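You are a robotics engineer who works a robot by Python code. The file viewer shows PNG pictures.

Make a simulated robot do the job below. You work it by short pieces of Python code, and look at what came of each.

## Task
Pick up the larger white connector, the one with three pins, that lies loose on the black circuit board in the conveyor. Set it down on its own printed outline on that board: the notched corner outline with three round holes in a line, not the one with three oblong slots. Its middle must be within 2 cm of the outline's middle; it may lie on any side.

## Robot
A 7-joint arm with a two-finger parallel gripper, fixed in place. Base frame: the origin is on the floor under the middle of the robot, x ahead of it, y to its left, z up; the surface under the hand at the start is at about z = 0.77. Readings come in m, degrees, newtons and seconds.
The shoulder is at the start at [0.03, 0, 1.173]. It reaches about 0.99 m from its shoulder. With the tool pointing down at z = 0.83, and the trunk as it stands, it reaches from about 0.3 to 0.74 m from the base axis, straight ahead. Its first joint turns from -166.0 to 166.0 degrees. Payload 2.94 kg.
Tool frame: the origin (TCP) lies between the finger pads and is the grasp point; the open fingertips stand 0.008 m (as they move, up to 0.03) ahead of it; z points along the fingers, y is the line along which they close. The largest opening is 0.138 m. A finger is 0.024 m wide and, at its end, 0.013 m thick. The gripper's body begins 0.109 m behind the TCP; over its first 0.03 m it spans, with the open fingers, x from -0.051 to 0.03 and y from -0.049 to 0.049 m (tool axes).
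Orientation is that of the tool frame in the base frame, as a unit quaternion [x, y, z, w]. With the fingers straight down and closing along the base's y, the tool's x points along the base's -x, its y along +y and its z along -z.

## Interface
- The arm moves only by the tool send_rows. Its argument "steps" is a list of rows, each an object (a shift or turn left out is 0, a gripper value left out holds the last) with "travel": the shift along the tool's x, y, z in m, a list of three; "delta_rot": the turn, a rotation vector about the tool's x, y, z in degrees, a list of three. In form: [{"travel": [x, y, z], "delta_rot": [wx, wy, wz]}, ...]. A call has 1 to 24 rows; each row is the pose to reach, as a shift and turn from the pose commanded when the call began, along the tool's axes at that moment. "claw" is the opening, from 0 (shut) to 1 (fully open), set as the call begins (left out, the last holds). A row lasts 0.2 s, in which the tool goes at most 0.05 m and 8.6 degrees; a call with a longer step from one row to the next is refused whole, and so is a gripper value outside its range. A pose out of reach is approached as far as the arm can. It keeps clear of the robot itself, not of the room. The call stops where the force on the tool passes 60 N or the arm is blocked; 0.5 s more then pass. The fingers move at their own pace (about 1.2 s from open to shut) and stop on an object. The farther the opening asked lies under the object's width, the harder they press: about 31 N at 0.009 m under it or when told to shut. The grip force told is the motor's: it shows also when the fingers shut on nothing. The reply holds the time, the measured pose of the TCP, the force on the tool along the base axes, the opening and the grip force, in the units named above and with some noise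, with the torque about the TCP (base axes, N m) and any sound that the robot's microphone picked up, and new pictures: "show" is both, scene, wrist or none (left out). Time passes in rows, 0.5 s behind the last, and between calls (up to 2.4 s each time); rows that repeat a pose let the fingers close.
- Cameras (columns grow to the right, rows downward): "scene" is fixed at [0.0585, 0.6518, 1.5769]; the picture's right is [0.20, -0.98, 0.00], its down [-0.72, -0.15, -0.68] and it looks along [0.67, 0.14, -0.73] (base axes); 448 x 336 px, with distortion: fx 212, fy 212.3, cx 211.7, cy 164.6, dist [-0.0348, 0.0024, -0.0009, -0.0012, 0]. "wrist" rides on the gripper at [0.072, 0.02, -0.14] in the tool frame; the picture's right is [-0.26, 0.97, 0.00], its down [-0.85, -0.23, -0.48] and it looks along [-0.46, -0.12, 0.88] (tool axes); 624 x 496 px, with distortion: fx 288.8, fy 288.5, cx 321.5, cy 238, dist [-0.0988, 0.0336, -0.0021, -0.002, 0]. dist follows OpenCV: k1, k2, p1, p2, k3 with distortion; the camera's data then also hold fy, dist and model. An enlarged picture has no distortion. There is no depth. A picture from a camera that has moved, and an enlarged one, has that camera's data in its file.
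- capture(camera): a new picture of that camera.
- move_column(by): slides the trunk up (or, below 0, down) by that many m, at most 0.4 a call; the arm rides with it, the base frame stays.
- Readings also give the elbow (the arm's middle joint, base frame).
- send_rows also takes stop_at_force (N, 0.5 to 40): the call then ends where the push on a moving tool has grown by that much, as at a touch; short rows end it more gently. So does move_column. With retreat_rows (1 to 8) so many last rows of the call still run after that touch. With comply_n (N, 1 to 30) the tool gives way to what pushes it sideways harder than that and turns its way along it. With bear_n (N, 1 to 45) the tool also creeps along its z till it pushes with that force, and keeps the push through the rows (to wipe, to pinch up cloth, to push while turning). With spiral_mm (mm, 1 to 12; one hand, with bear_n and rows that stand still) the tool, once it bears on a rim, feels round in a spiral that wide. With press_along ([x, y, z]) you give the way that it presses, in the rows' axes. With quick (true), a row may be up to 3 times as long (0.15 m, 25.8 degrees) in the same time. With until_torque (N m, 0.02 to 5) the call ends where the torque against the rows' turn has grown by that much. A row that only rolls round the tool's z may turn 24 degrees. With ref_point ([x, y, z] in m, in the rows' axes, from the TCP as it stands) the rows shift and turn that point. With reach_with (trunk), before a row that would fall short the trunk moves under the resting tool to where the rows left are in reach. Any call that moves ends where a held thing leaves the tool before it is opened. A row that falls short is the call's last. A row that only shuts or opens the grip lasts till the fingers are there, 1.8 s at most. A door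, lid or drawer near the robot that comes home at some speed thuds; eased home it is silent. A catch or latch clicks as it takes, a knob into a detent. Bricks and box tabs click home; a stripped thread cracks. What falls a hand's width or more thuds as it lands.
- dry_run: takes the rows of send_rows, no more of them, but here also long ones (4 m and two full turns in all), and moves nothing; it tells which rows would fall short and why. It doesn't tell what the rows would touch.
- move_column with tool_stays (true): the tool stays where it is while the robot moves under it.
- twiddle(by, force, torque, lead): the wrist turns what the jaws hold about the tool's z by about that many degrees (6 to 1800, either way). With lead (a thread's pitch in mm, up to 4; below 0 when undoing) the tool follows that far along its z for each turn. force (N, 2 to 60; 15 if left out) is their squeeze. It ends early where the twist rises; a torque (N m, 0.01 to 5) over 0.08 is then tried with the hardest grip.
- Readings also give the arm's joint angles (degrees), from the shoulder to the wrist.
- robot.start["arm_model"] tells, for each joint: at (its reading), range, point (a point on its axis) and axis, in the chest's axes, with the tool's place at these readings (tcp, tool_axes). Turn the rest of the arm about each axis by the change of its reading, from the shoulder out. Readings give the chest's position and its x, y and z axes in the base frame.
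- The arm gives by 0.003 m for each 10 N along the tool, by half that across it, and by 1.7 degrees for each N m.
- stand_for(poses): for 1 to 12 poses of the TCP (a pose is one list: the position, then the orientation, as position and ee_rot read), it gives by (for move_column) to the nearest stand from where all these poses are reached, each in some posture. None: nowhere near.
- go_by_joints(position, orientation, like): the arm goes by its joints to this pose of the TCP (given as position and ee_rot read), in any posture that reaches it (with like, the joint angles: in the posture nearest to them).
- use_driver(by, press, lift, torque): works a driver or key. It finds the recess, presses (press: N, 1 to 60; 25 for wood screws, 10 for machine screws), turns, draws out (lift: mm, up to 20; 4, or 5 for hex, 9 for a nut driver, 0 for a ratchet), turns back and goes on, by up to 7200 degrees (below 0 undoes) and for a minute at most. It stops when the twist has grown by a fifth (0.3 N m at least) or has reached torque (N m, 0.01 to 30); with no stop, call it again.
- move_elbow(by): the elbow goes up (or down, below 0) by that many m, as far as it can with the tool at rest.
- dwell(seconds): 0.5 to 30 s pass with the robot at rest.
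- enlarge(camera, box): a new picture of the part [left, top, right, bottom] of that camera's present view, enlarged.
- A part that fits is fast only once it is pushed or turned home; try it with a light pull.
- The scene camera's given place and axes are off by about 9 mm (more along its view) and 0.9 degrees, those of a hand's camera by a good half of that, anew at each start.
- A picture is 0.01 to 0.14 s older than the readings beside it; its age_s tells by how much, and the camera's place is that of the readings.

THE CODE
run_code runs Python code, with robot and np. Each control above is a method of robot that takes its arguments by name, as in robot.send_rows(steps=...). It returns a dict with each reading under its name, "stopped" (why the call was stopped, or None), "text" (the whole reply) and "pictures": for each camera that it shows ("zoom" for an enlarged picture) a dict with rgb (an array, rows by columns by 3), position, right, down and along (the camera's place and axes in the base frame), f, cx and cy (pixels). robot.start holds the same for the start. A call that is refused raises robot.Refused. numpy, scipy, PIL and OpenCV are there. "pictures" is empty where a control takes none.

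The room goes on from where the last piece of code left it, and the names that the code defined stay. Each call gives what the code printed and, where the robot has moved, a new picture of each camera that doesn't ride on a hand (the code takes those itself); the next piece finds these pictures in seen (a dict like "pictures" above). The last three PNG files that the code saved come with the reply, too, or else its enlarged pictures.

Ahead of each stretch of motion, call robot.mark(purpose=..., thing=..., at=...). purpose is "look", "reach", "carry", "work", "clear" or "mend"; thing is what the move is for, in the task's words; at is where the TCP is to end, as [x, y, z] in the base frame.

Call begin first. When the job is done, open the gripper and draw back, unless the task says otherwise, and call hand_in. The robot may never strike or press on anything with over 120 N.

Request:
begin()

```text
The code runs in /workdir/runs/start0.
clock: 0.0
position: [0.246, 0.4727, 1.0864]
ee_rot: [-0.001, 1.0, 0.0, 0.001]
ft_force: [-0.8, -0.2, 0.5]
wrist_torque: [0.01, 0.01, 0.01]
grip_width: 0.1383
grasp_force: 0.1
joint angles: [-75.6, 26.9, -13.9, 89.5, 6.9, 64.5, 60.2]
elbow: [0.0862, 0.1839, 1.4791]
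trunk travel left (down, up): [-0.394, 0.06]
chest position: [0.0016, -0.0001, 1.1738]
chest axes: [[1.0, 0.0004, 0.0], [-0.0004, 1.0, 0.0], [0.0, 0.0, 1.0]]
at 0 s; pictures: scene
```

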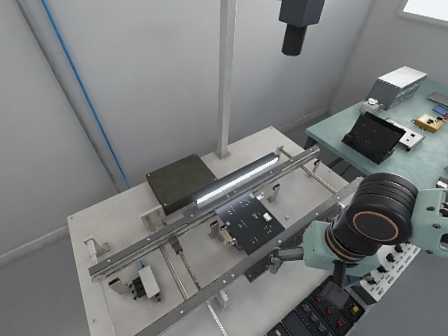

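```python
from PIL import Image
import cv2
print(robot.start.keys())
print(robot.start['arm_model'])
z=robot.enlarge(camera='scene',box=[200,180,300,255])
w=robot.capture(camera='wrist')
def sv(p,n,s=1):
    im=Image.fromarray(np.asarray(p['rgb']).astype(np.uint8))
    if s!=1: im=im.resize((int(im.width*s),int(im.height*s)),Image.LANCZOS)
    im.save(n)
def info(p): return {k:(v if k!='rgb' else v.shape) for k,v in p.items()}
z0=z['pictures']['zoom']; w0=w['pictures']['wrist']
print(info(z0));print(info(w0))
sv(z0,'z0.png');sv(w0,'w0.png',2)
s0=robot.start['pictures']['scene'];print(info(s0));sv(s0,'s0.png',3)
```

```text
dict_keys(['stopped', 'text', 'clock', 'position', 'ee_rot', 'ft_force', 'wrist_torque', 'grip_width', 'grasp_force', 'joint angles', 'elbow', 'trunk travel left (down, up)', 'chest position', 'chest axes', 'pictures', 'arm_model'])
{'at': [-75.62, 26.91, -13.88, 89.46, 6.89, 64.47, 60.2], 'range': [[-164.0, 164.0], [-84.0, 118.0], [-147.0, 147.0], [2.0, 147.0], [-164.0, 164.0], [-115.0, 115.0], [-172.0, 172.0]], 'point': [[0.03, 0.0, -0.14], [0.03, 0.0, 0.0], [0.0421, 0.0474, 0.0963], [0.0858, 0.1845, 0.306], [0.1397, 0.2869, 0.2884], [0.2464, 0.4733, 0.1858], [0.2464, 0.4733, 0.1158]], 'axis': [[0.0, 0.0, -1.0], [-0.9687, 0.2483, 0.0], [0.1124, 0.4384, 0.8917], [-0.8872, 0.4483, -0.1086], [0.4484, 0.7831, -0.431], [-0.8678, 0.4968, -0.0003], [0.0003, -0.0001, -1.0]], 'slides': [False, False, False, False, False, False, False], 'tcp': [0.2465, 0.4733, -0.0862], 'tool_axes': [[-1.0, -0.0002, -0.0003], [-0.0002, 1.0, -0.0001], [0.0003, -0.0001, -1.0]]}
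{'position': array([0.0585, 0.6518, 1.5769]), 'right': array([ 0.2035, -0.9791,  0.    ]), 'down': array([-0.7177, -0.1492, -0.6801]), 'along': array([ 0.6659,  0.1384, -0.7331]), 'f': 925.5, 'cx': 53.9, 'cy': -67.4, 'age_s': 0.021, 'rgb': (333, 448, 3)}
{'position': array([0.1754, 0.4921, 1.2262]), 'right': array([ 0.2619,  0.9651, -0.0016]), 'down': array([ 0.8491, -0.2296,  0.4757]), 'along': array([ 0.4588, -0.126 , -0.8796]), 'f': 288.8, 'cx': 321.5, 'cy': 238.0, 'fy': 288.5, 'dist': array([-0.0988,  0.0336, -0.0021, -0.002 ,  0.    ]), 'model': 'radial', 'age_s': 0.018, 'rgb': (496, 624, 3)}
{'position': array([0.0585, 0.6518, 1.5769]), 'right': array([ 0.2035, -0.9791,  0.    ]), 'down': array([-0.7177, -0.1492, -0.6801]), 'along': array([ 0.6659,  0.1384, -0.7331]), 'f': 212.0, 'cx': 211.7, 'cy': 164.6, 'fy': 212.3, 'dist': array([-0.0348,  0.0024, -0.0009, -0.0012,  0.    ]), 'model': 'radial', 'age_s': 0.021, 'rgb': (336, 448, 3)}
at 0 s; pictures: z0.png, w0.png, s0.png
```

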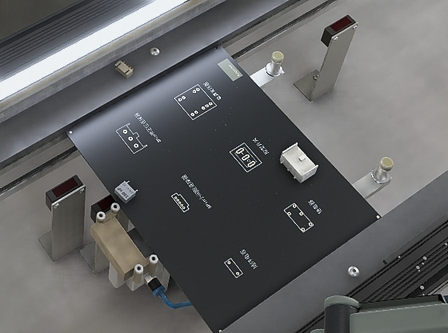

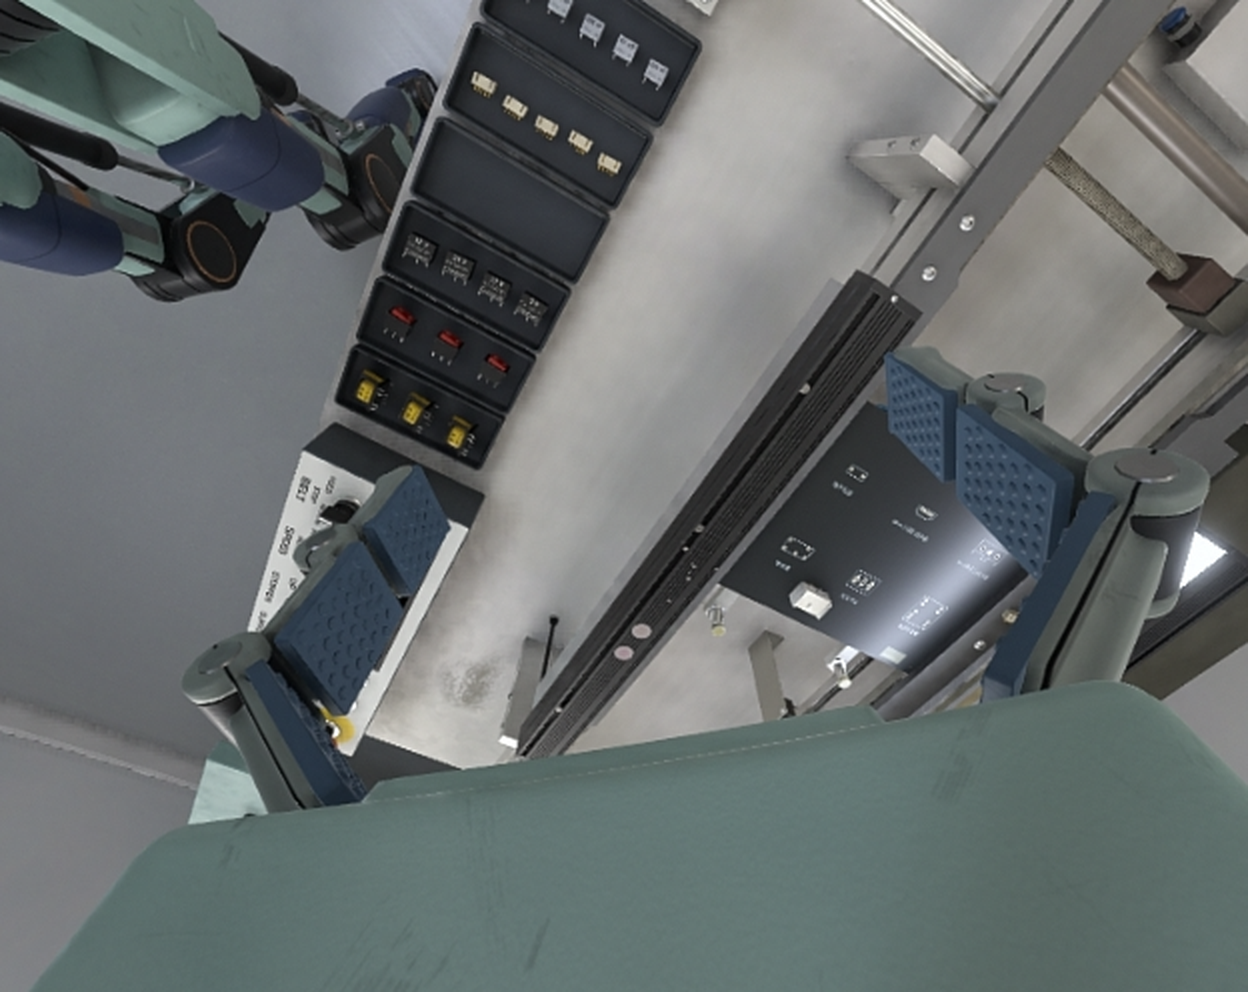

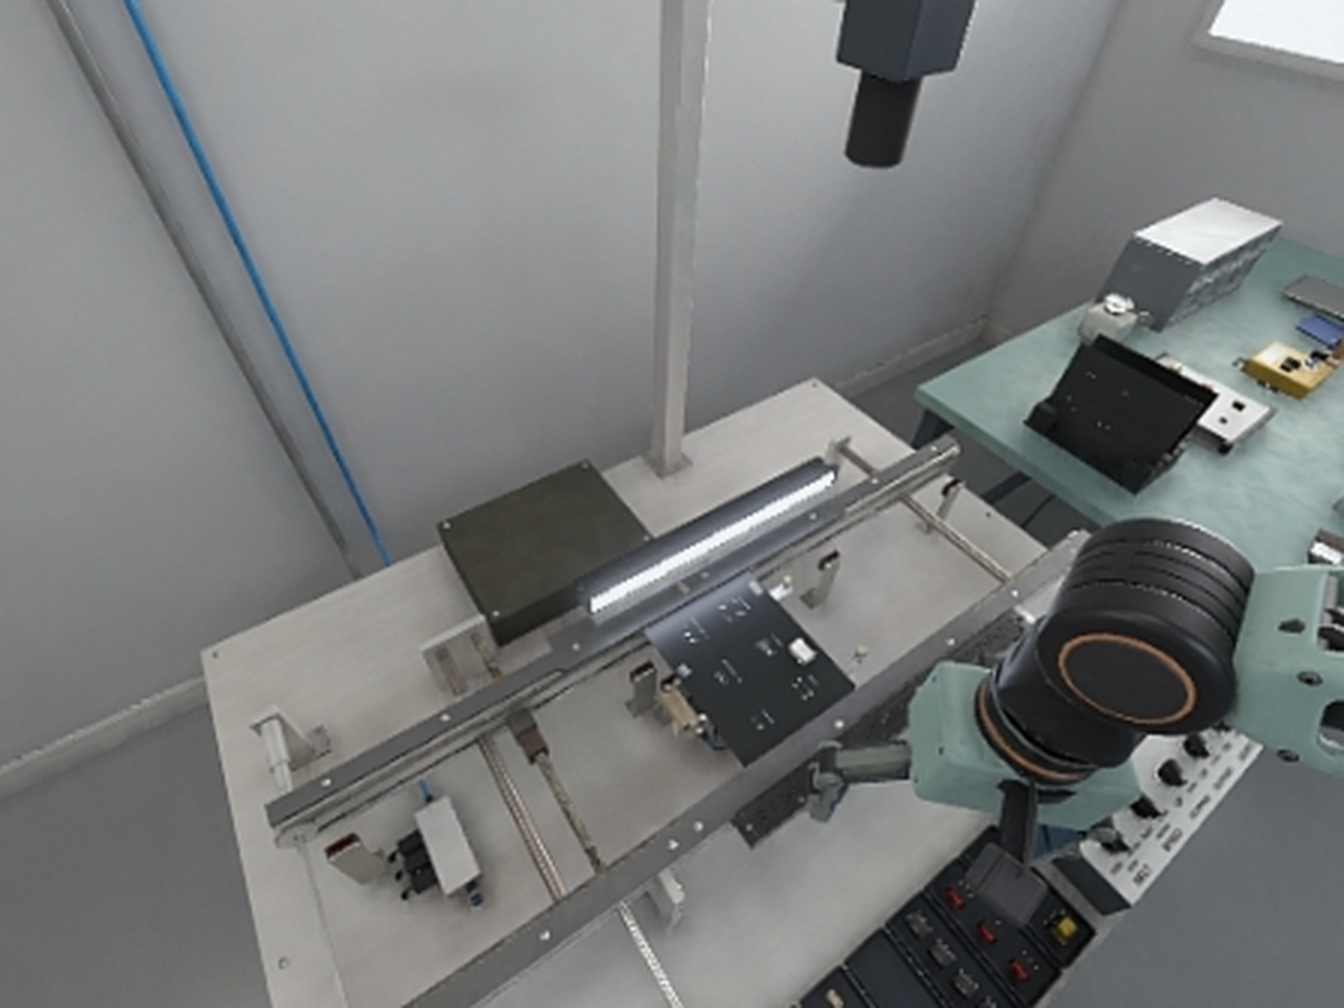

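```python
def zoom(c,b): return robot.enlarge(camera=c,box=b)['pictures']['zoom']
za=zoom('scene',[245,200,285,230]); zb=zoom('scene',[212,196,252,226]); zc=zoom('wrist',[370,245,510,345])
for p,n in((za,'za.png'),(zb,'zb.png'),(zc,'zc.png')):
    print(info(p)); sv(p,n,2)
```

```text
{'position': array([0.0585, 0.6518, 1.5769]), 'right': array([ 0.2035, -0.9791,  0.    ]), 'down': array([-0.7177, -0.1492, -0.6801]), 'along': array([ 0.6659,  0.1384, -0.7331]), 'f': 2316.5, 'cx': -363.0, 'cy': -387.7, 'age_s': 0.021, 'rgb': (333, 448, 3)}
{'position': array([0.0585, 0.6518, 1.5769]), 'right': array([ 0.2035, -0.9791,  0.    ]), 'down': array([-0.7177, -0.1492, -0.6801]), 'along': array([ 0.6659,  0.1384, -0.7331]), 'f': 2330.5, 'cx': -0.7, 'cy': -344.9, 'age_s': 0.021, 'rgb': (333, 448, 3)}
{'position': array([0.1754, 0.4921, 1.2262]), 'right': array([ 0.2619,  0.9651, -0.0016]), 'down': array([ 0.8491, -0.2296,  0.4757]), 'along': array([ 0.4588, -0.126 , -0.8796]), 'f': 1194.9, 'cx': -201.7, 'cy': -1.5, 'age_s': 0.018, 'rgb': (497, 624, 3)}
at 0 s; pictures: za.png, zb.png, zc.png
```

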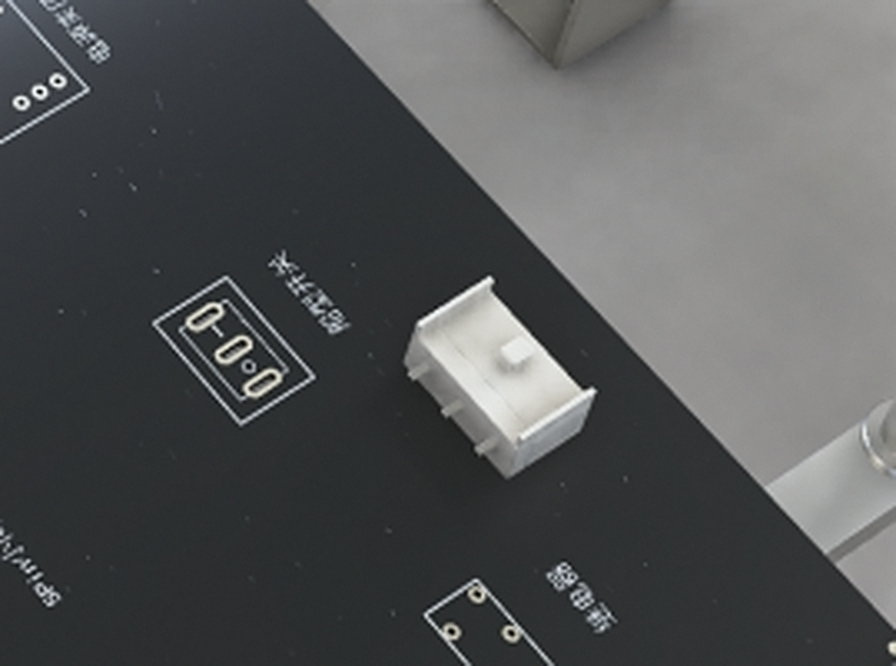

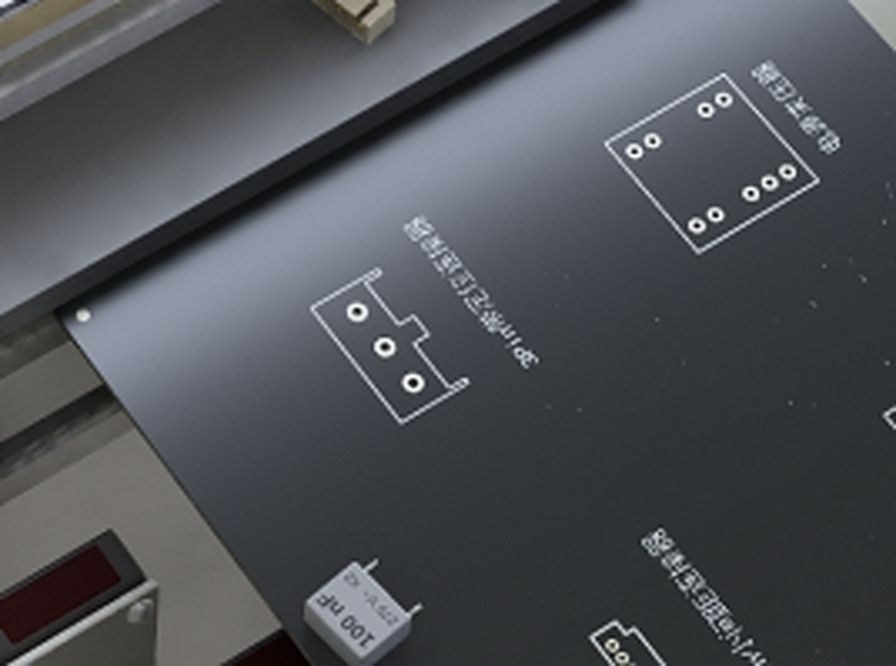

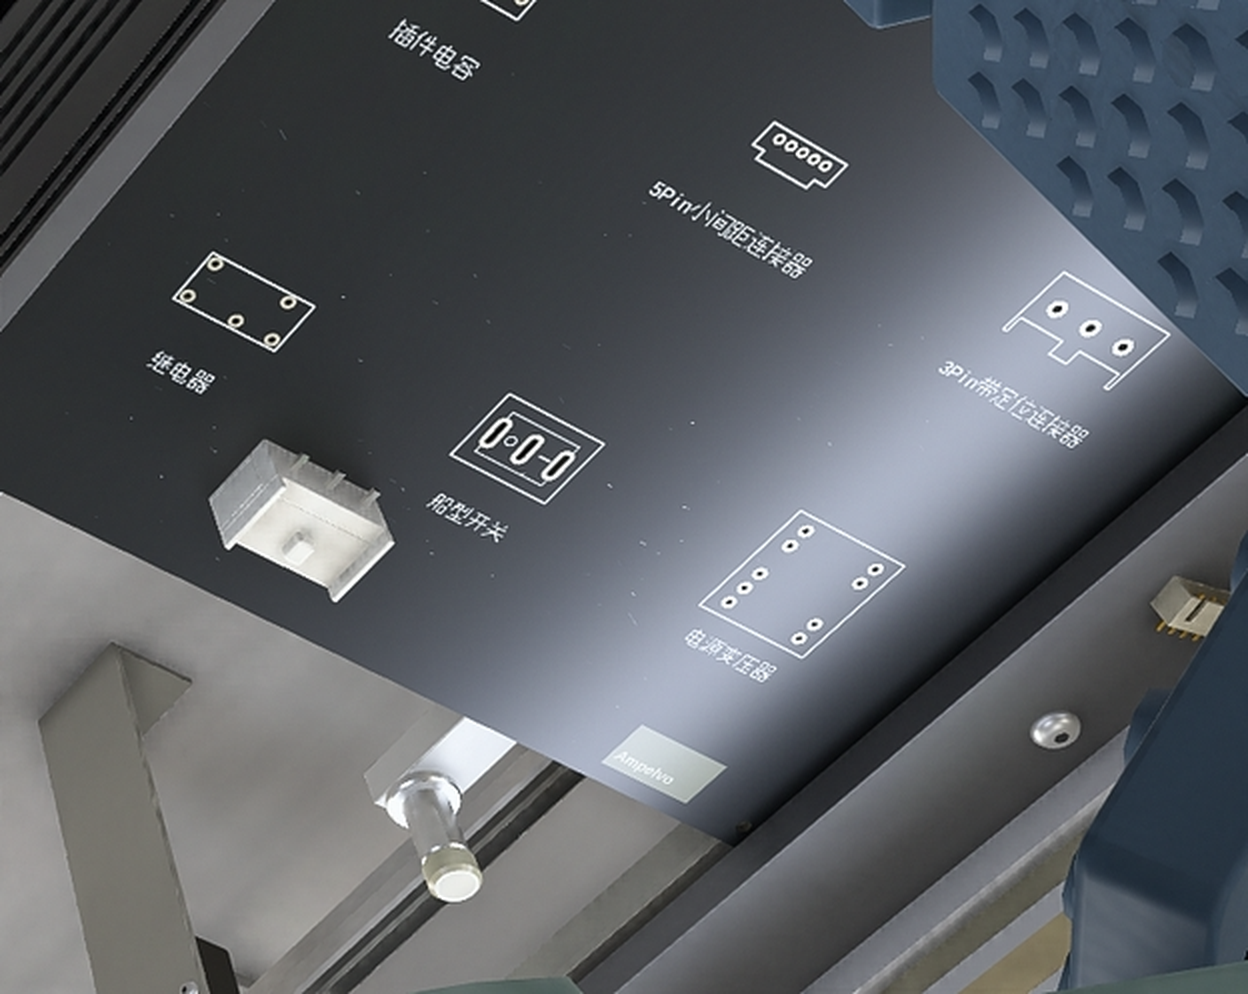

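```python
np.set_printoptions(precision=4,suppress=True)
def ray(p,uv,s=2):
    u=(uv[0]+.5)/s-.5; v=(uv[1]+.5)/s-.5
    if 'dist' in p:
        K=np.array([[p['f'],0,p['cx']],[0,p['fy'],p['cy']],[0,0,1]])
        x,y=cv2.undistortPoints(np.array([[[u,v]]],float),K,np.array(p['dist']))[0,0]
    else: x=(u-p['cx'])/p['f']; y=(v-p['cy'])/p['f']
    d=p['right']*x+p['down']*y+p['along']
    return np.array(p['position']),d/np.linalg.norm(d)
def tri(*rs):
    A=sum(np.eye(3)-np.outer(d,d) for o,d in rs); b=sum((np.eye(3)-np.outer(d,d))@o for o,d in rs)
    X=np.linalg.solve(A,b); return X,[round(np.linalg.norm(np.cross(X-o,d)),4) for o,d in rs]
def onz(r,z): o,d=r; return o+d*(z-o[2])/d[2]
C={'tmid':(zb,(385,347),(1090,328)),'t1':(zb,(357,311),(1122,347)),'t3':(zb,(413,383),(1057,309)),
'slot':(za,(233,350),(527,449)),'relay':(za,(477,594),(271,340)),
'tr1':(zb,(725,73),(803,657)),'tr2':(zb,(819,181),(699,605)),'tr3':(zb,(699,252),(801,510)),'tr4':(zb,(605,144),(904,566)),
'cA':(za,(491,279),(335,600)),'cB':(za,(594,390),(228,548)),'cC':(za,(417,324),(394,541)),'cD':(za,(520,438),(284,484)),'cDbot':(za,(509,477),(264,440)),
'p1':(za,(410,376),(377,492)),'p2':(za,(445,413),(341,474)),'p3':(za,(479,452),(304,456)),'bump':(za,(516,350),(296,549))}
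for k,(p,a,b) in C.items(): print(k,*tri(ray(p,a),ray(zc,b)))
```

```text
tmid [0.4602 0.6679 0.9064] [np.float64(0.0048), np.float64(0.0048)]
t1 [0.4662 0.6734 0.9057] [np.float64(0.0048), np.float64(0.0048)]
t3 [0.4544 0.6625 0.9067] [np.float64(0.0049), np.float64(0.0049)]
slot [0.4561 0.5753 0.9139] [np.float64(0.0038), np.float64(0.0038)]
relay [0.4187 0.5368 0.9194] [np.float64(0.0038), np.float64(0.0038)]
tr1 [0.5203 0.6193 0.9096] [np.float64(0.0033), np.float64(0.0033)]
tr2 [0.5013 0.6018 0.9112] [np.float64(0.0036), np.float64(0.0036)]
tr3 [0.4849 0.6199 0.91  ] [np.float64(0.0039), np.float64(0.0039)]
tr4 [0.5037 0.6373 0.9084] [np.float64(0.004), np.float64(0.004)]
cA [0.4666 0.5383 0.9295] [np.float64(0.0029), np.float64(0.0029)]
cB [0.4483 0.5228 0.9325] [np.float64(0.0029), np.float64(0.0029)]
cC [0.4571 0.5492 0.9285] [np.float64(0.0032), np.float64(0.0032)]
cD [0.4392 0.5333 0.9304] [np.float64(0.003), np.float64(0.003)]
cDbot [0.4384 0.5329 0.92  ] [np.float64(0.0033), np.float64(0.0033)]
p1 [0.4516 0.5489 0.9224] [np.float64(0.0034), np.float64(0.0034)]
p2 [0.4456 0.5435 0.9233] [np.float64(0.0033), np.float64(0.0033)]
p3 [0.4395 0.5382 0.9241] [np.float64(0.0034), np.float64(0.0034)]
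bump [0.4559 0.5338 0.9275] [np.float64(0.0029), np.float64(0.0029)]
at 0 s; pictures: none, as the robot has not moved
```

```python
from scipy.spatial.transform import Rotation as Rot, Slerp
st0=robot.capture(camera='wrist'); print({k:v for k,v in st0.items() if k not in('pictures',)})
def ori(phi,t):
    ph=np.radians(phi); t=np.radians(t); h=np.array([np.cos(ph),np.sin(ph),0]); up=np.array([0,0,1.])
    z=h*np.sin(t)-up*np.cos(t); x=h*np.cos(t)+up*np.sin(t)
    return Rot.from_matrix(np.c_[x,np.cross(z,x),z])
P0=np.array(robot.start['position']); R0=Rot.from_quat(robot.start['ee_rot'])
def row(Pc,Rc,P,R): return {'travel':Rc.inv().apply(P-Pc).tolist(),'delta_rot':(Rc.inv()*R).as_rotvec(degrees=True).tolist()}
for t in (0,18,22):
  for ph2 in (70,80):
    Rg=ori(131,t); Rp=ori(ph2,t)
    G=np.array([0.452,0.536,0.922])-Rg.apply([0,0,0.027]); T=np.array([0.461,0.666,0.922])-Rp.apply([0,0,0.027])
    r=robot.dry_run(steps=[row(P0,R0,G+[0,0,.06],Rg),row(P0,R0,G,Rg),row(P0,R0,G+[0,0,.04],Rg),row(P0,R0,T+[0,0,.04],Rp),row(P0,R0,T,Rp)])
    print(t,ph2,r['text'])
zd=zoom('wrist',[340,280,440,360]); ze=zoom('wrist',[380,280,440,325]); zf=zoom('scene',[180,140,320,245])
sv(zd,'zd.png',2);sv(ze,'ze.png',2);sv(zf,'zf.png',3)
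```

```text
{'stopped': None, 'text': 'taken', 'taken': ''}
0 70 would fall short: row 4, 5 (row 4: the arm is stretched; short by 0.099 m and 46.0 degrees; no clear posture reaches the last pose from here; it does with the tool turned by [28.0, -10.0, 0.0] degrees about the base axes; with reach_with the robot looks for a place from which the rows are in reach)
0 80 would fall short: row 4, 5 (row 4: the arm is stretched; short by 0.1 m and 39.0 degrees; no clear posture reaches the last pose from here; with reach_with the robot looks for a place from which the rows are in reach)
18 70 every row is in reach
18 80 every row is in reach
22 70 every row is in reach
22 80 every row is in reach
at 0 s; pictures: scene, zd.png, ze.png, zf.png
```

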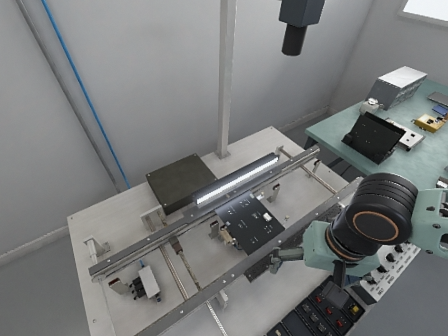

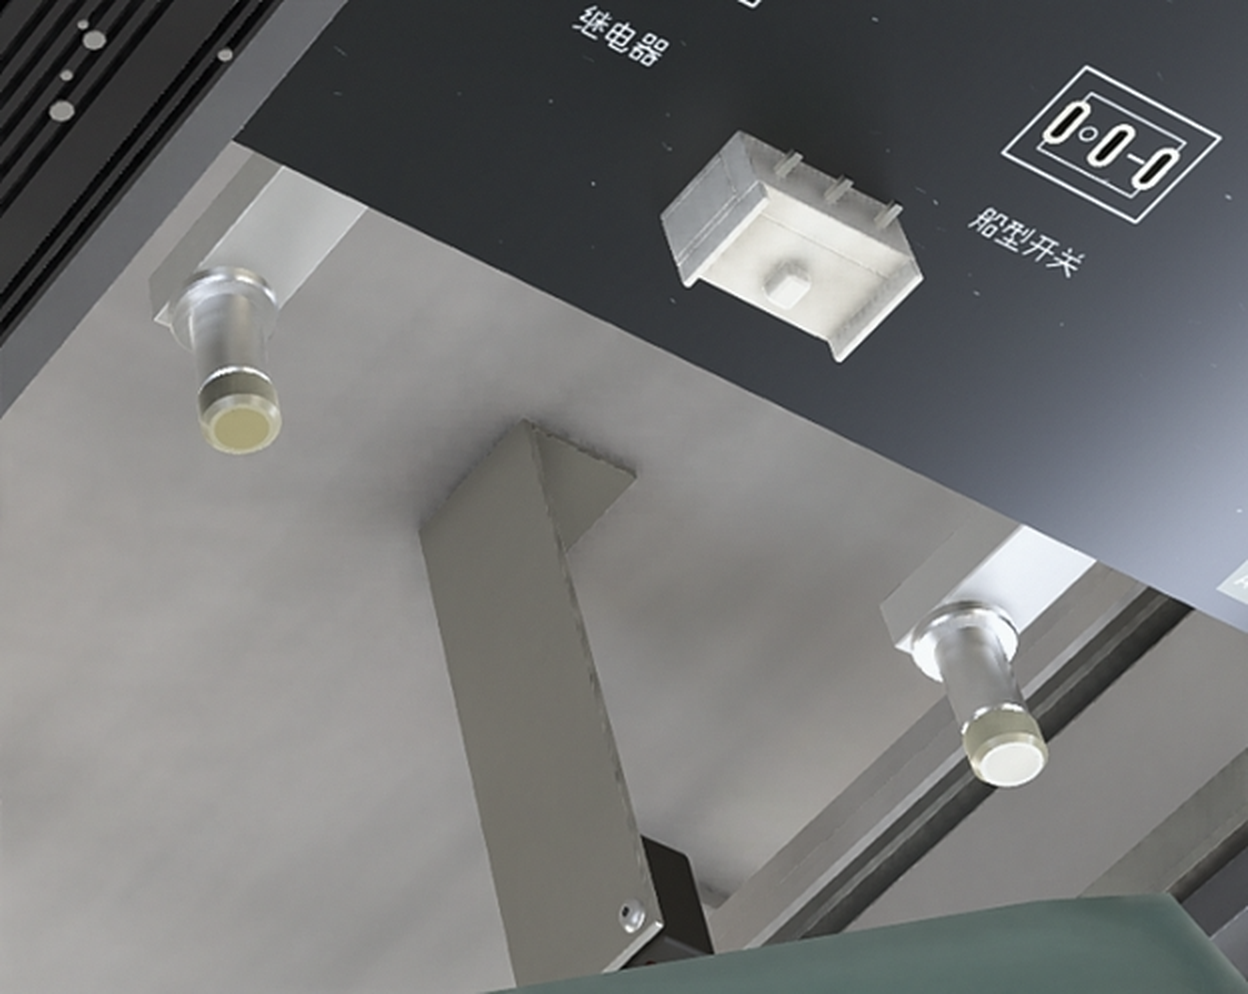

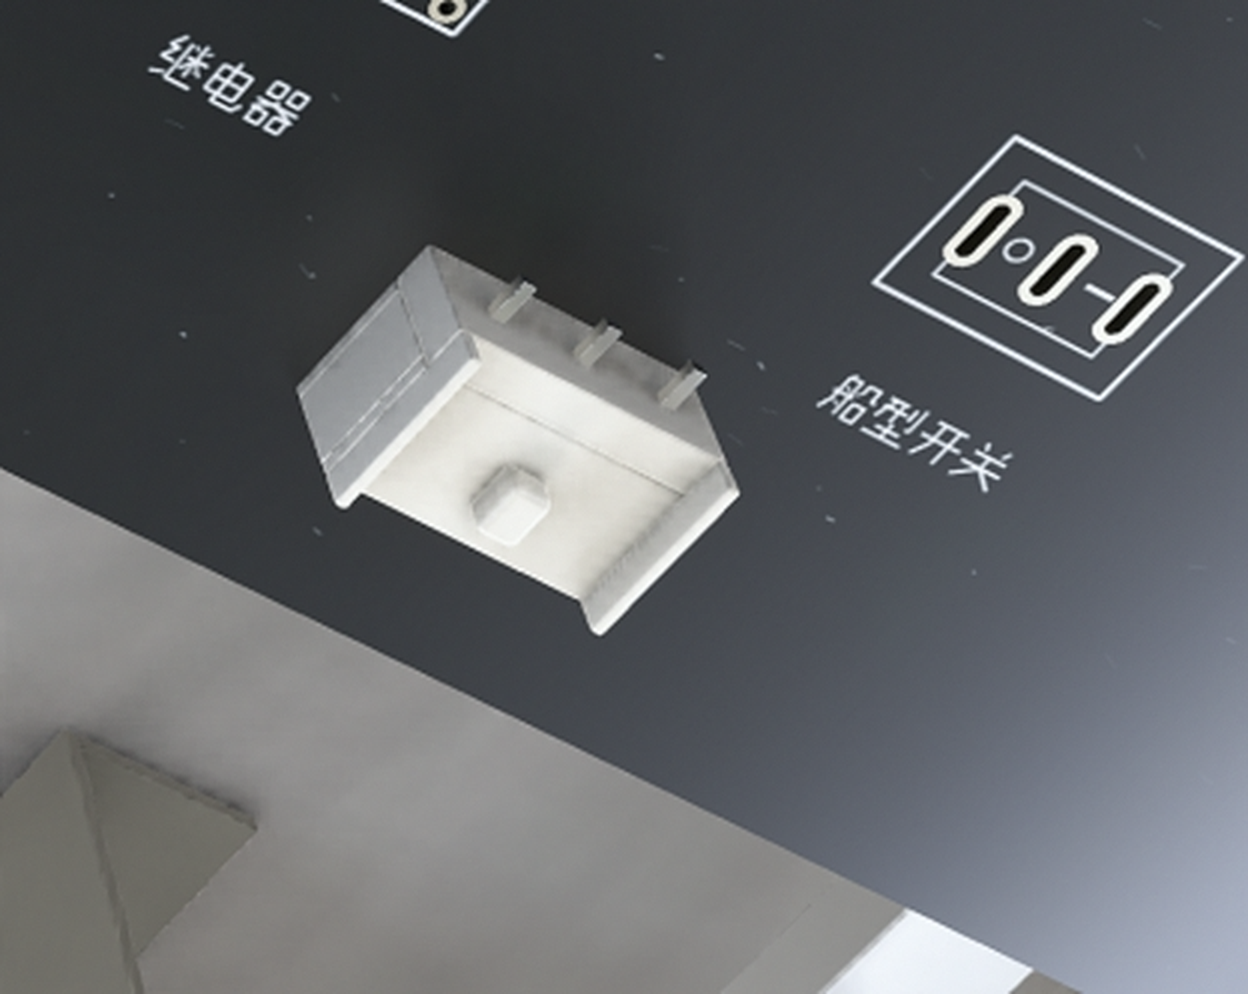

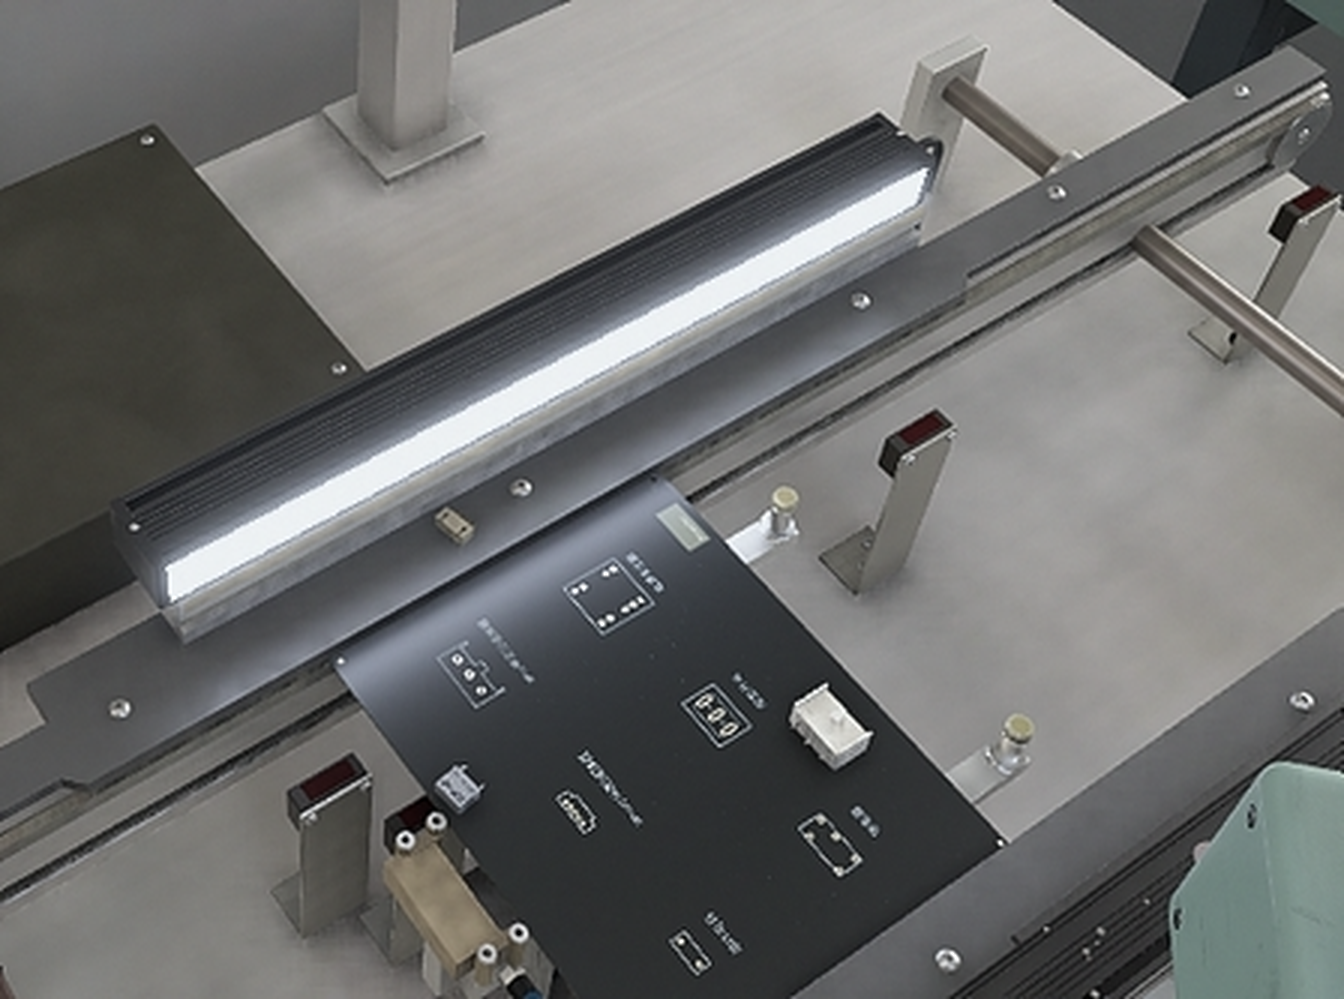

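```python
from scipy.optimize import least_squares
obs=[] # name, cam, pic, uv, scale, sigma(rad)
for k,(p,a,b) in C.items():
    obs+=[(k,'s',p,a,2,4e-4),(k,'w',zc,b,2,8e-4)]
obs+=[('screwF','s',zf,(521,487),3,1e-3),('screwF','w',zc,(1058,732),2,1.5e-3),('pinF','s',zf,(784,496),3,1e-3),('pinF','w',zd,(1008,764),2,1e-3),
('pinN','s',zf,(1018,726),3,1e-3),('pinN','w',zd,(239,428),2,1e-3),('foot','s',zf,(857,597),3,1e-3),('foot','w',zd,(526,420),2,1e-3),
('sN1','s',s0,(698,826),3,3e-3),('sN1','w',w0,(929,273),2,2e-3),('sN2','s',s0,(672,845),3,3e-3),('sN2','w',w0,(966,223),2,2e-3),
('five','s',zf,(573,811),3,1e-3),('five','w',zc,(802,153),2,8e-4)]
onboard={'tmid','t1','t3','slot','relay','tr1','tr2','tr3','tr4','five'}
def cray(p,uv,s,c):
    o,d=ray(p,uv,s); M=np.c_[p['right'],p['down'],p['along']]
    return o+M@c[:3], M@Rot.from_rotvec(c[3:]).apply(M.T@d)
def BA(obs):
    names=sorted({o[0] for o in obs}); X0=np.array([tri(*[ray(o[2],o[3],o[4]) for o in obs if o[0]==n])[0] for n in names])
    pre=[(names.index(o[0]),o[1],*ray(o[2],o[3],o[4]),np.c_[o[2]['right'],o[2]['down'],o[2]['along']],o[5]) for o in obs]
    def f(x):
        c={'s':x[:6],'w':x[6:12]}; Rm={k:Rot.from_rotvec(v[3:]).as_matrix() for k,v in c.items()}; X=x[13:].reshape(-1,3); r=[]
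        for i,cam,o,d,M,sg in pre:
            v=Rm[cam].T@(M.T@(X[i]-o)-c[cam][:3]); dd=M.T@d
            r+=list((v[:2]/v[2]-dd[:2]/dd[2])/sg)
        r+=list(x[:3]/[.005,.005,.008])+list(x[3:6]/np.radians(.6))+list(x[6:9]/[.003,.003,.0045])+list(x[9:12]/np.radians(.35))
        r+=[(X[i,2]-x[12])/1e-4 for i,n in enumerate(names) if n in onboard]
        return np.array(r)
    s=least_squares(f,np.r_[np.zeros(12),.912,X0.ravel()],x_scale=1e-3)
    sd=np.sqrt(np.diag(np.linalg.inv(s.jac.T@s.jac)))
    print('cost',s.cost,'n',len(s.fun)-len(s.x),'scene',s.x[:3],np.degrees(s.x[3:6]),'wrist',s.x[6:9],np.degrees(s.x[9:12]),'zb',s.x[12],sd[12])
    X={n:s.x[13+3*i:16+3*i] for i,n in enumerate(names)}
    for i,n in enumerate(names): print(n,X[n],sd[13+3*i:16+3*i])
    return s,X
sol,X=BA(obs)
o,d=cray(s0,(873,155),3,sol.x[:6])
for x in (.4,.45,.5): print('lens',o+d*(x-o[0])/d[0])
for z in (.93,.95,.97,1.0): print('light',onz(cray(zf,(400,460),3,sol.x[:6]),z))
print('rail edge',onz(cray(zf,(420,600),3,sol.x[:6]),sol.x[12]+.006),'cap',onz(cray(zf,(458,785),3,sol.x[:6]),sol.x[12]+.006))
am=robot.start['arm_model']
def fk(q):
    T=np.eye(4); pts=[]
    for i in range(7):
        p=np.array(am['point'][i]); a=np.array(am['axis'][i]); pts.append((T@np.r_[p,1])[:3])
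        R=Rot.from_rotvec(a/np.linalg.norm(a)*np.radians(q[i]-am['at'][i])).as_matrix(); J=np.eye(4); J[:3,:3]=R; J[:3,3]=p-R@p; T=T@J
    return (T@np.r_[am['tcp'],1])[:3],Rot.from_matrix(T[:3,:3]@np.array(am['tool_axes']).T),np.array(pts)
ch=np.array([0,0,1.173])
def ik(P,R,q0):
    def f(q):
        p,r,_=fk(q); return np.r_[(p+ch-P)*1000,(r*R.inv()).as_rotvec(degrees=True)*5,(q-q0)*.01]
    s=least_squares(f,q0); return s.x,np.abs(s.fun[:6]).max()
for t in (18,20):
  for ph2 in (70,80,90):
    Rg=ori(131,t); Rp=ori(ph2,t)
    G=np.array([0.452,0.536,0.922])-Rg.apply([0,0,0.027]); T=np.array([0.461,0.666,0.922])-Rp.apply([0,0,0.027])
    q,e=ik(G,Rg,np.array(am['at'])); q2,e2=ik(T,Rp,q); print(t,ph2,q.round(),round(e,2),q2.round(),round(e2,2))
```

```text
cost 5.191623250241545 n 34 scene [ 0.001  -0.0043  0.0051] [ 0.5154 -0.2317  0.0378] wrist [-0.0004 -0.0017 -0.0007] [-0.0585 -0.0524 -0.0492] zb 0.8895272925194372 0.010094985026039295
bump [0.4839 0.5355 0.8996] [0.0086 0.0036 0.01  ]
cA [0.4945 0.5404 0.9027] [0.0088 0.0037 0.0099]
cB [0.4769 0.5236 0.9033] [0.0084 0.0036 0.0099]
cC [0.4836 0.552  0.9026] [0.0085 0.0036 0.0099]
cD [0.4664 0.535  0.9022] [0.0082 0.0036 0.0099]
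cDbot [0.466  0.5345 0.8904] [0.0082 0.0036 0.0102]
five [0.4297 0.6288 0.8895] [0.0074 0.004  0.0101]
foot [0.6375 0.5044 0.7588] [0.0143 0.0045 0.0152]
p1 [0.4781 0.5516 0.8957] [0.0084 0.0036 0.01  ]
p2 [0.4722 0.5459 0.8959] [0.0083 0.0036 0.01  ]
p3 [0.4664 0.5402 0.8959] [0.0082 0.0036 0.01  ]
pinF [0.5955 0.5575 0.8845] [0.0114 0.004  0.0107]
pinN [0.5035 0.464  0.8847] [0.0096 0.0042 0.0108]
relay [0.4449 0.5387 0.8895] [0.0077 0.0036 0.0101]
sN1 [0.2625 0.6332 0.8964] [0.0046 0.0041 0.0103]
sN2 [0.2408 0.6555 0.8955] [0.0043 0.0044 0.0102]
screwF [0.5671 0.6678 0.8976] [0.0105 0.0049 0.0103]
slot [0.4807 0.5796 0.8895] [0.0084 0.0037 0.0101]
t1 [0.4848 0.6811 0.8895] [0.0085 0.0048 0.0101]
t3 [0.4733 0.67   0.8895] [0.0083 0.0046 0.0101]
tmid [0.479  0.6755 0.8895] [0.0084 0.0047 0.0101]
tr1 [0.5449 0.6255 0.8895] [0.0098 0.0043 0.0101]
tr2 [0.5263 0.6073 0.8895] [0.0094 0.004  0.0101]
tr3 [0.5079 0.6261 0.8895] [0.009  0.0042 0.0101]
tr4 [0.5263 0.6441 0.8895] [0.0094 0.0044 0.0101]
lens [0.4    0.6088 1.4708]
lens [0.45   0.6023 1.4551]
lens [0.5    0.5958 1.4393]
light [0.5465 0.7166 0.93  ]
light [0.5316 0.7146 0.95  ]
light [0.5167 0.7126 0.97  ]
light [0.4943 0.7096 1.    ]
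rail edge [0.5051 0.7001 0.8955] cap [0.4282 0.6727 0.8955]
18 70 [-48.  63. -10.  50.  29.  69.  82.] 0.0 [-61.  74. -23.  29.  30.  62. 157.] 0.0
18 80 [-48.  63. -10.  50.  29.  69.  82.] 0.0 [-58.  77. -19.  22.  29.  67. 148.] 0.01
18 90 [-48.  63. -10.  50.  29.  69.  82.] 0.0 [-55.  82. -16.  11.  27.  73. 140.] 2.14
20 70 [-47.  63.  -9.  51.  30.  69.  80.] 0.0 [-63.  71. -25.  37.  33.  57. 154.] 0.0
20 80 [-47.  63.  -9.  51.  30.  69.  80.] 0.0 [-59.  73. -20.  32.  32.  60. 144.] 0.0
20 90 [-47.  63.  -9.  51.  30.  69.  80.] 0.0 [-56.  77. -16.  22.  30.  67. 136.] 0.01
at 0 s; pictures: none, as the robot has not moved
```

```python
Cc=np.array([0.480,0.538,0.896])
for t in (22,24):
  for ph2 in (60,70,80):
    Rg=ori(133.5,t); Rp=ori(ph2,t)
    G=Cc-Rg.apply([0,0,0.027]); T=np.array([0.479,0.675,0.896])-Rp.apply([0,0,0.027])
    q,e=ik(G,Rg,np.array(am['at'])); q2,e2=ik(T,Rp,q); print(t,ph2,q.round(),round(e,2),q2.round(),round(e2,2))
Pc,Rc=P0.copy(),R0
def ease(n): s=np.arange(1,n+1)/n; return s*s*(3-2*s)
def go(poses,claw=None,dry=False,**kw):
    global Pc,Rc
    steps=[row(Pc,Rc,P,R) for P,R in poses]
    if dry: return robot.dry_run(steps=steps)['text']
    if claw is not None: kw['claw']=claw
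    r=robot.send_rows(steps=steps,**kw)
    if r['stopped']: Pc,Rc=np.array(r['position']),Rot.from_quat(r['ee_rot'])
    else: Pc,Rc=poses[-1]
    print(r['text']); return r
Rg=ori(133.5,23); H=Cc-Rg.apply([0,0,0.027])+[0,0,0.065]
sl=Slerp([0,1],Rot.concatenate([Rc,Rg])); K=np.array([H[0]-.02,H[1]-.005,1.06])
poses=[((1-s)**2*Pc+2*s*(1-s)*K+s*s*H,sl(s)) for s in ease(12)]
tx=go(poses,dry=True); print(H,tx)
if 'every row' in tx:
    robot.mark(purpose='reach',thing='larger white connector with three pins',at=H.tolist())
    r1=go(poses,claw=0.33,show='wrist')
    w1=robot.capture(camera='wrist')['pictures']['wrist']; sv(w1,'w1.png',2); print(info(w1))
```

```text
22 60 [-43.  73.  -5.  35.  28.  75.  79.] 0.01 [-63.  75. -26.  34.  31.  53. 166.] 0.0
22 70 [-43.  73.  -5.  35.  28.  75.  79.] 0.01 [-60.  76. -21.  31.  31.  55. 154.] 0.0
22 80 [-43.  73.  -5.  35.  28.  75.  79.] 0.01 [-56.  79. -16.  23.  29.  60. 145.] 0.0
24 60 [-41.  73.  -4.  35.  29.  76.  78.] 0.01 [-65.  72. -27.  41.  35.  48. 162.] 0.0
24 70 [-41.  73.  -4.  35.  29.  76.  78.] 0.01 [-61.  73. -22.  38.  34.  50. 151.] 0.0
24 80 [-41.  73.  -4.  35.  29.  76.  78.] 0.01 [-57.  75. -17.  32.  33.  54. 141.] 0.0
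[0.4873 0.5303 0.9859] every row is in reach
clock: 2.9
position: [0.4897, 0.5311, 0.9859]
ee_rot: [0.39, 0.898, 0.08, -0.186]
ft_force: [-0.9, -0.4, 0.2]
wrist_torque: [0.01, -0.04, 0.0]
grip_width: 0.0458
grasp_force: 0.0
joint angles: [-42.9, 69.8, -9.7, 30.9, 32.7, 82.7, 81.1]
elbow: [0.2903, 0.2372, 1.2656]
joints allow a turn about the tool's z of: [90.0, -260.0]
trunk travel left (down, up): [-0.394, 0.06]
chest position: [0.0016, -0.0002, 1.1738]
chest axes: [[1.0, 0.0, -0.0001], [0.0, 1.0, 0.0001], [0.0001, -0.0001, 1.0]]
{'position': array([0.4966, 0.5519, 1.1437]), 'right': array([ 0.8687,  0.484 , -0.1058]), 'down': array([ 0.4937, -0.8635,  0.1035]), 'along': array([-0.0413, -0.1421, -0.989 ]), 'f': 288.8, 'cx': 321.5, 'cy': 238.0, 'fy': 288.5, 'dist': array([-0.0988,  0.0336, -0.0021, -0.002 ,  0.    ]), 'model': 'radial', 'age_s': 0.023, 'rgb': (496, 624, 3)}
at 3 s; pictures: scene, w1.png
```

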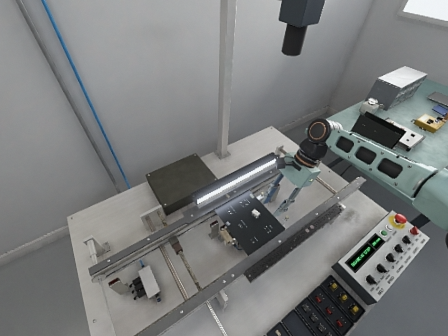

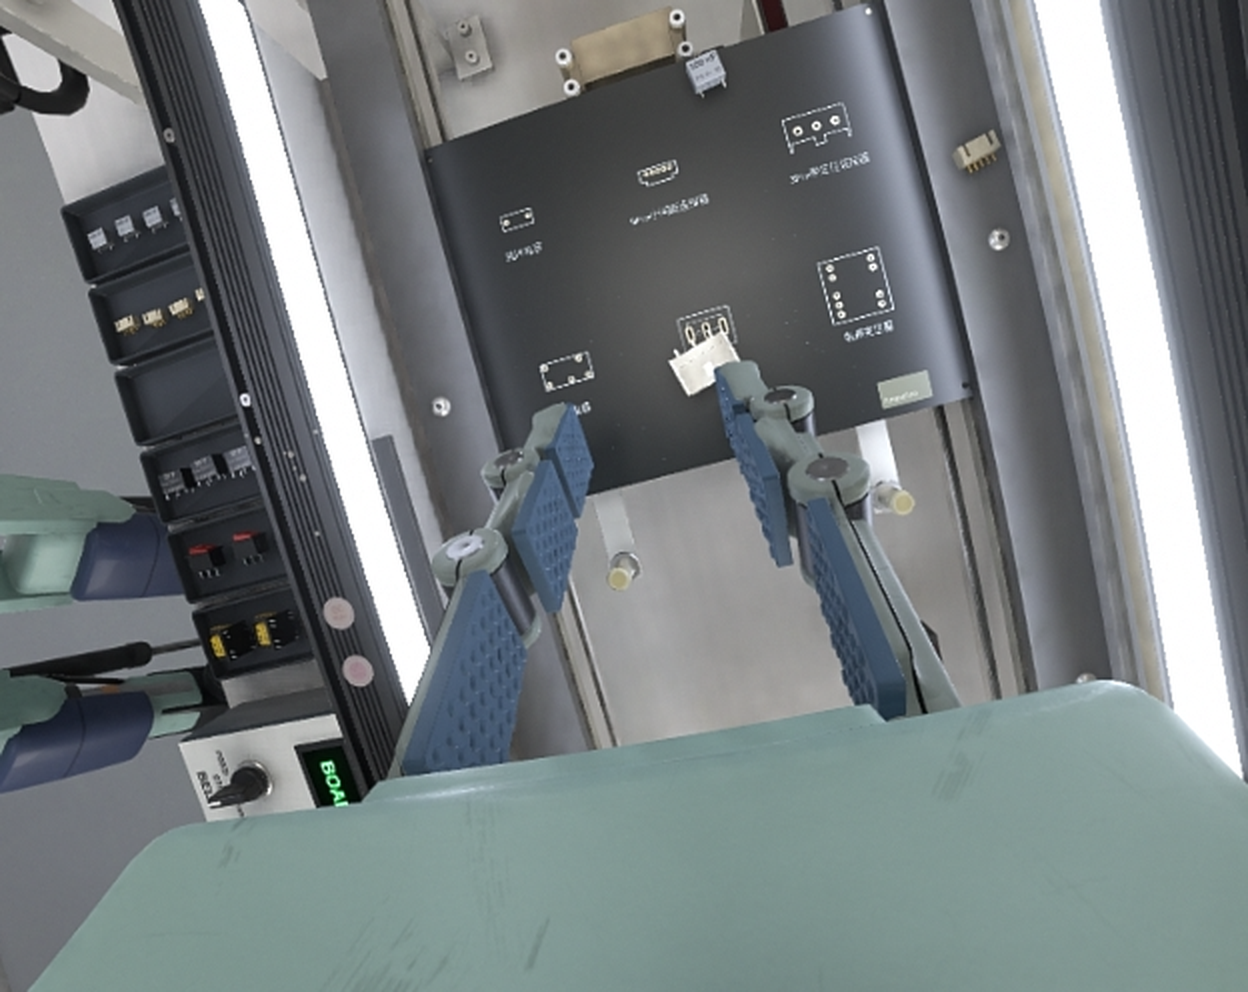

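```python
z1a=zoom('wrist',[250,110,460,215]); z1s=zoom('scene',[225,175,305,235]); z1c=zoom('wrist',[310,145,400,215])
sv(z1a,'z1a.png',2);sv(z1s,'z1s.png',3);sv(z1c,'z1c.png',2)
for p in(z1a,z1s,z1c): print(info(p))
```

```text
{'position': array([0.4965, 0.5518, 1.1433]), 'right': array([ 0.8675,  0.4863, -0.104 ]), 'down': array([ 0.4957, -0.8623,  0.1037]), 'along': array([-0.0393, -0.1416, -0.9891]), 'f': 829.6, 'cx': 209.2, 'cy': 472.4, 'age_s': 0.042, 'rgb': (497, 624, 3)}
{'position': array([0.0585, 0.6518, 1.5769]), 'right': array([ 0.2035, -0.9791,  0.    ]), 'down': array([-0.7177, -0.1492, -0.6801]), 'along': array([ 0.6659,  0.1384, -0.7331]), 'f': 1160.0, 'cx': -71.2, 'cy': -57.0, 'age_s': 0.044, 'rgb': (333, 448, 3)}
{'position': array([0.4965, 0.5518, 1.1433]), 'right': array([ 0.8675,  0.4863, -0.104 ]), 'down': array([ 0.4957, -0.8623,  0.1037]), 'along': array([-0.0393, -0.1416, -0.9891]), 'f': 1970.2, 'cx': 78.5, 'cy': 649.4, 'age_s': 0.042, 'rgb': (497, 624, 3)}
at 3 s; pictures: z1a.png, z1s.png, z1c.png
```

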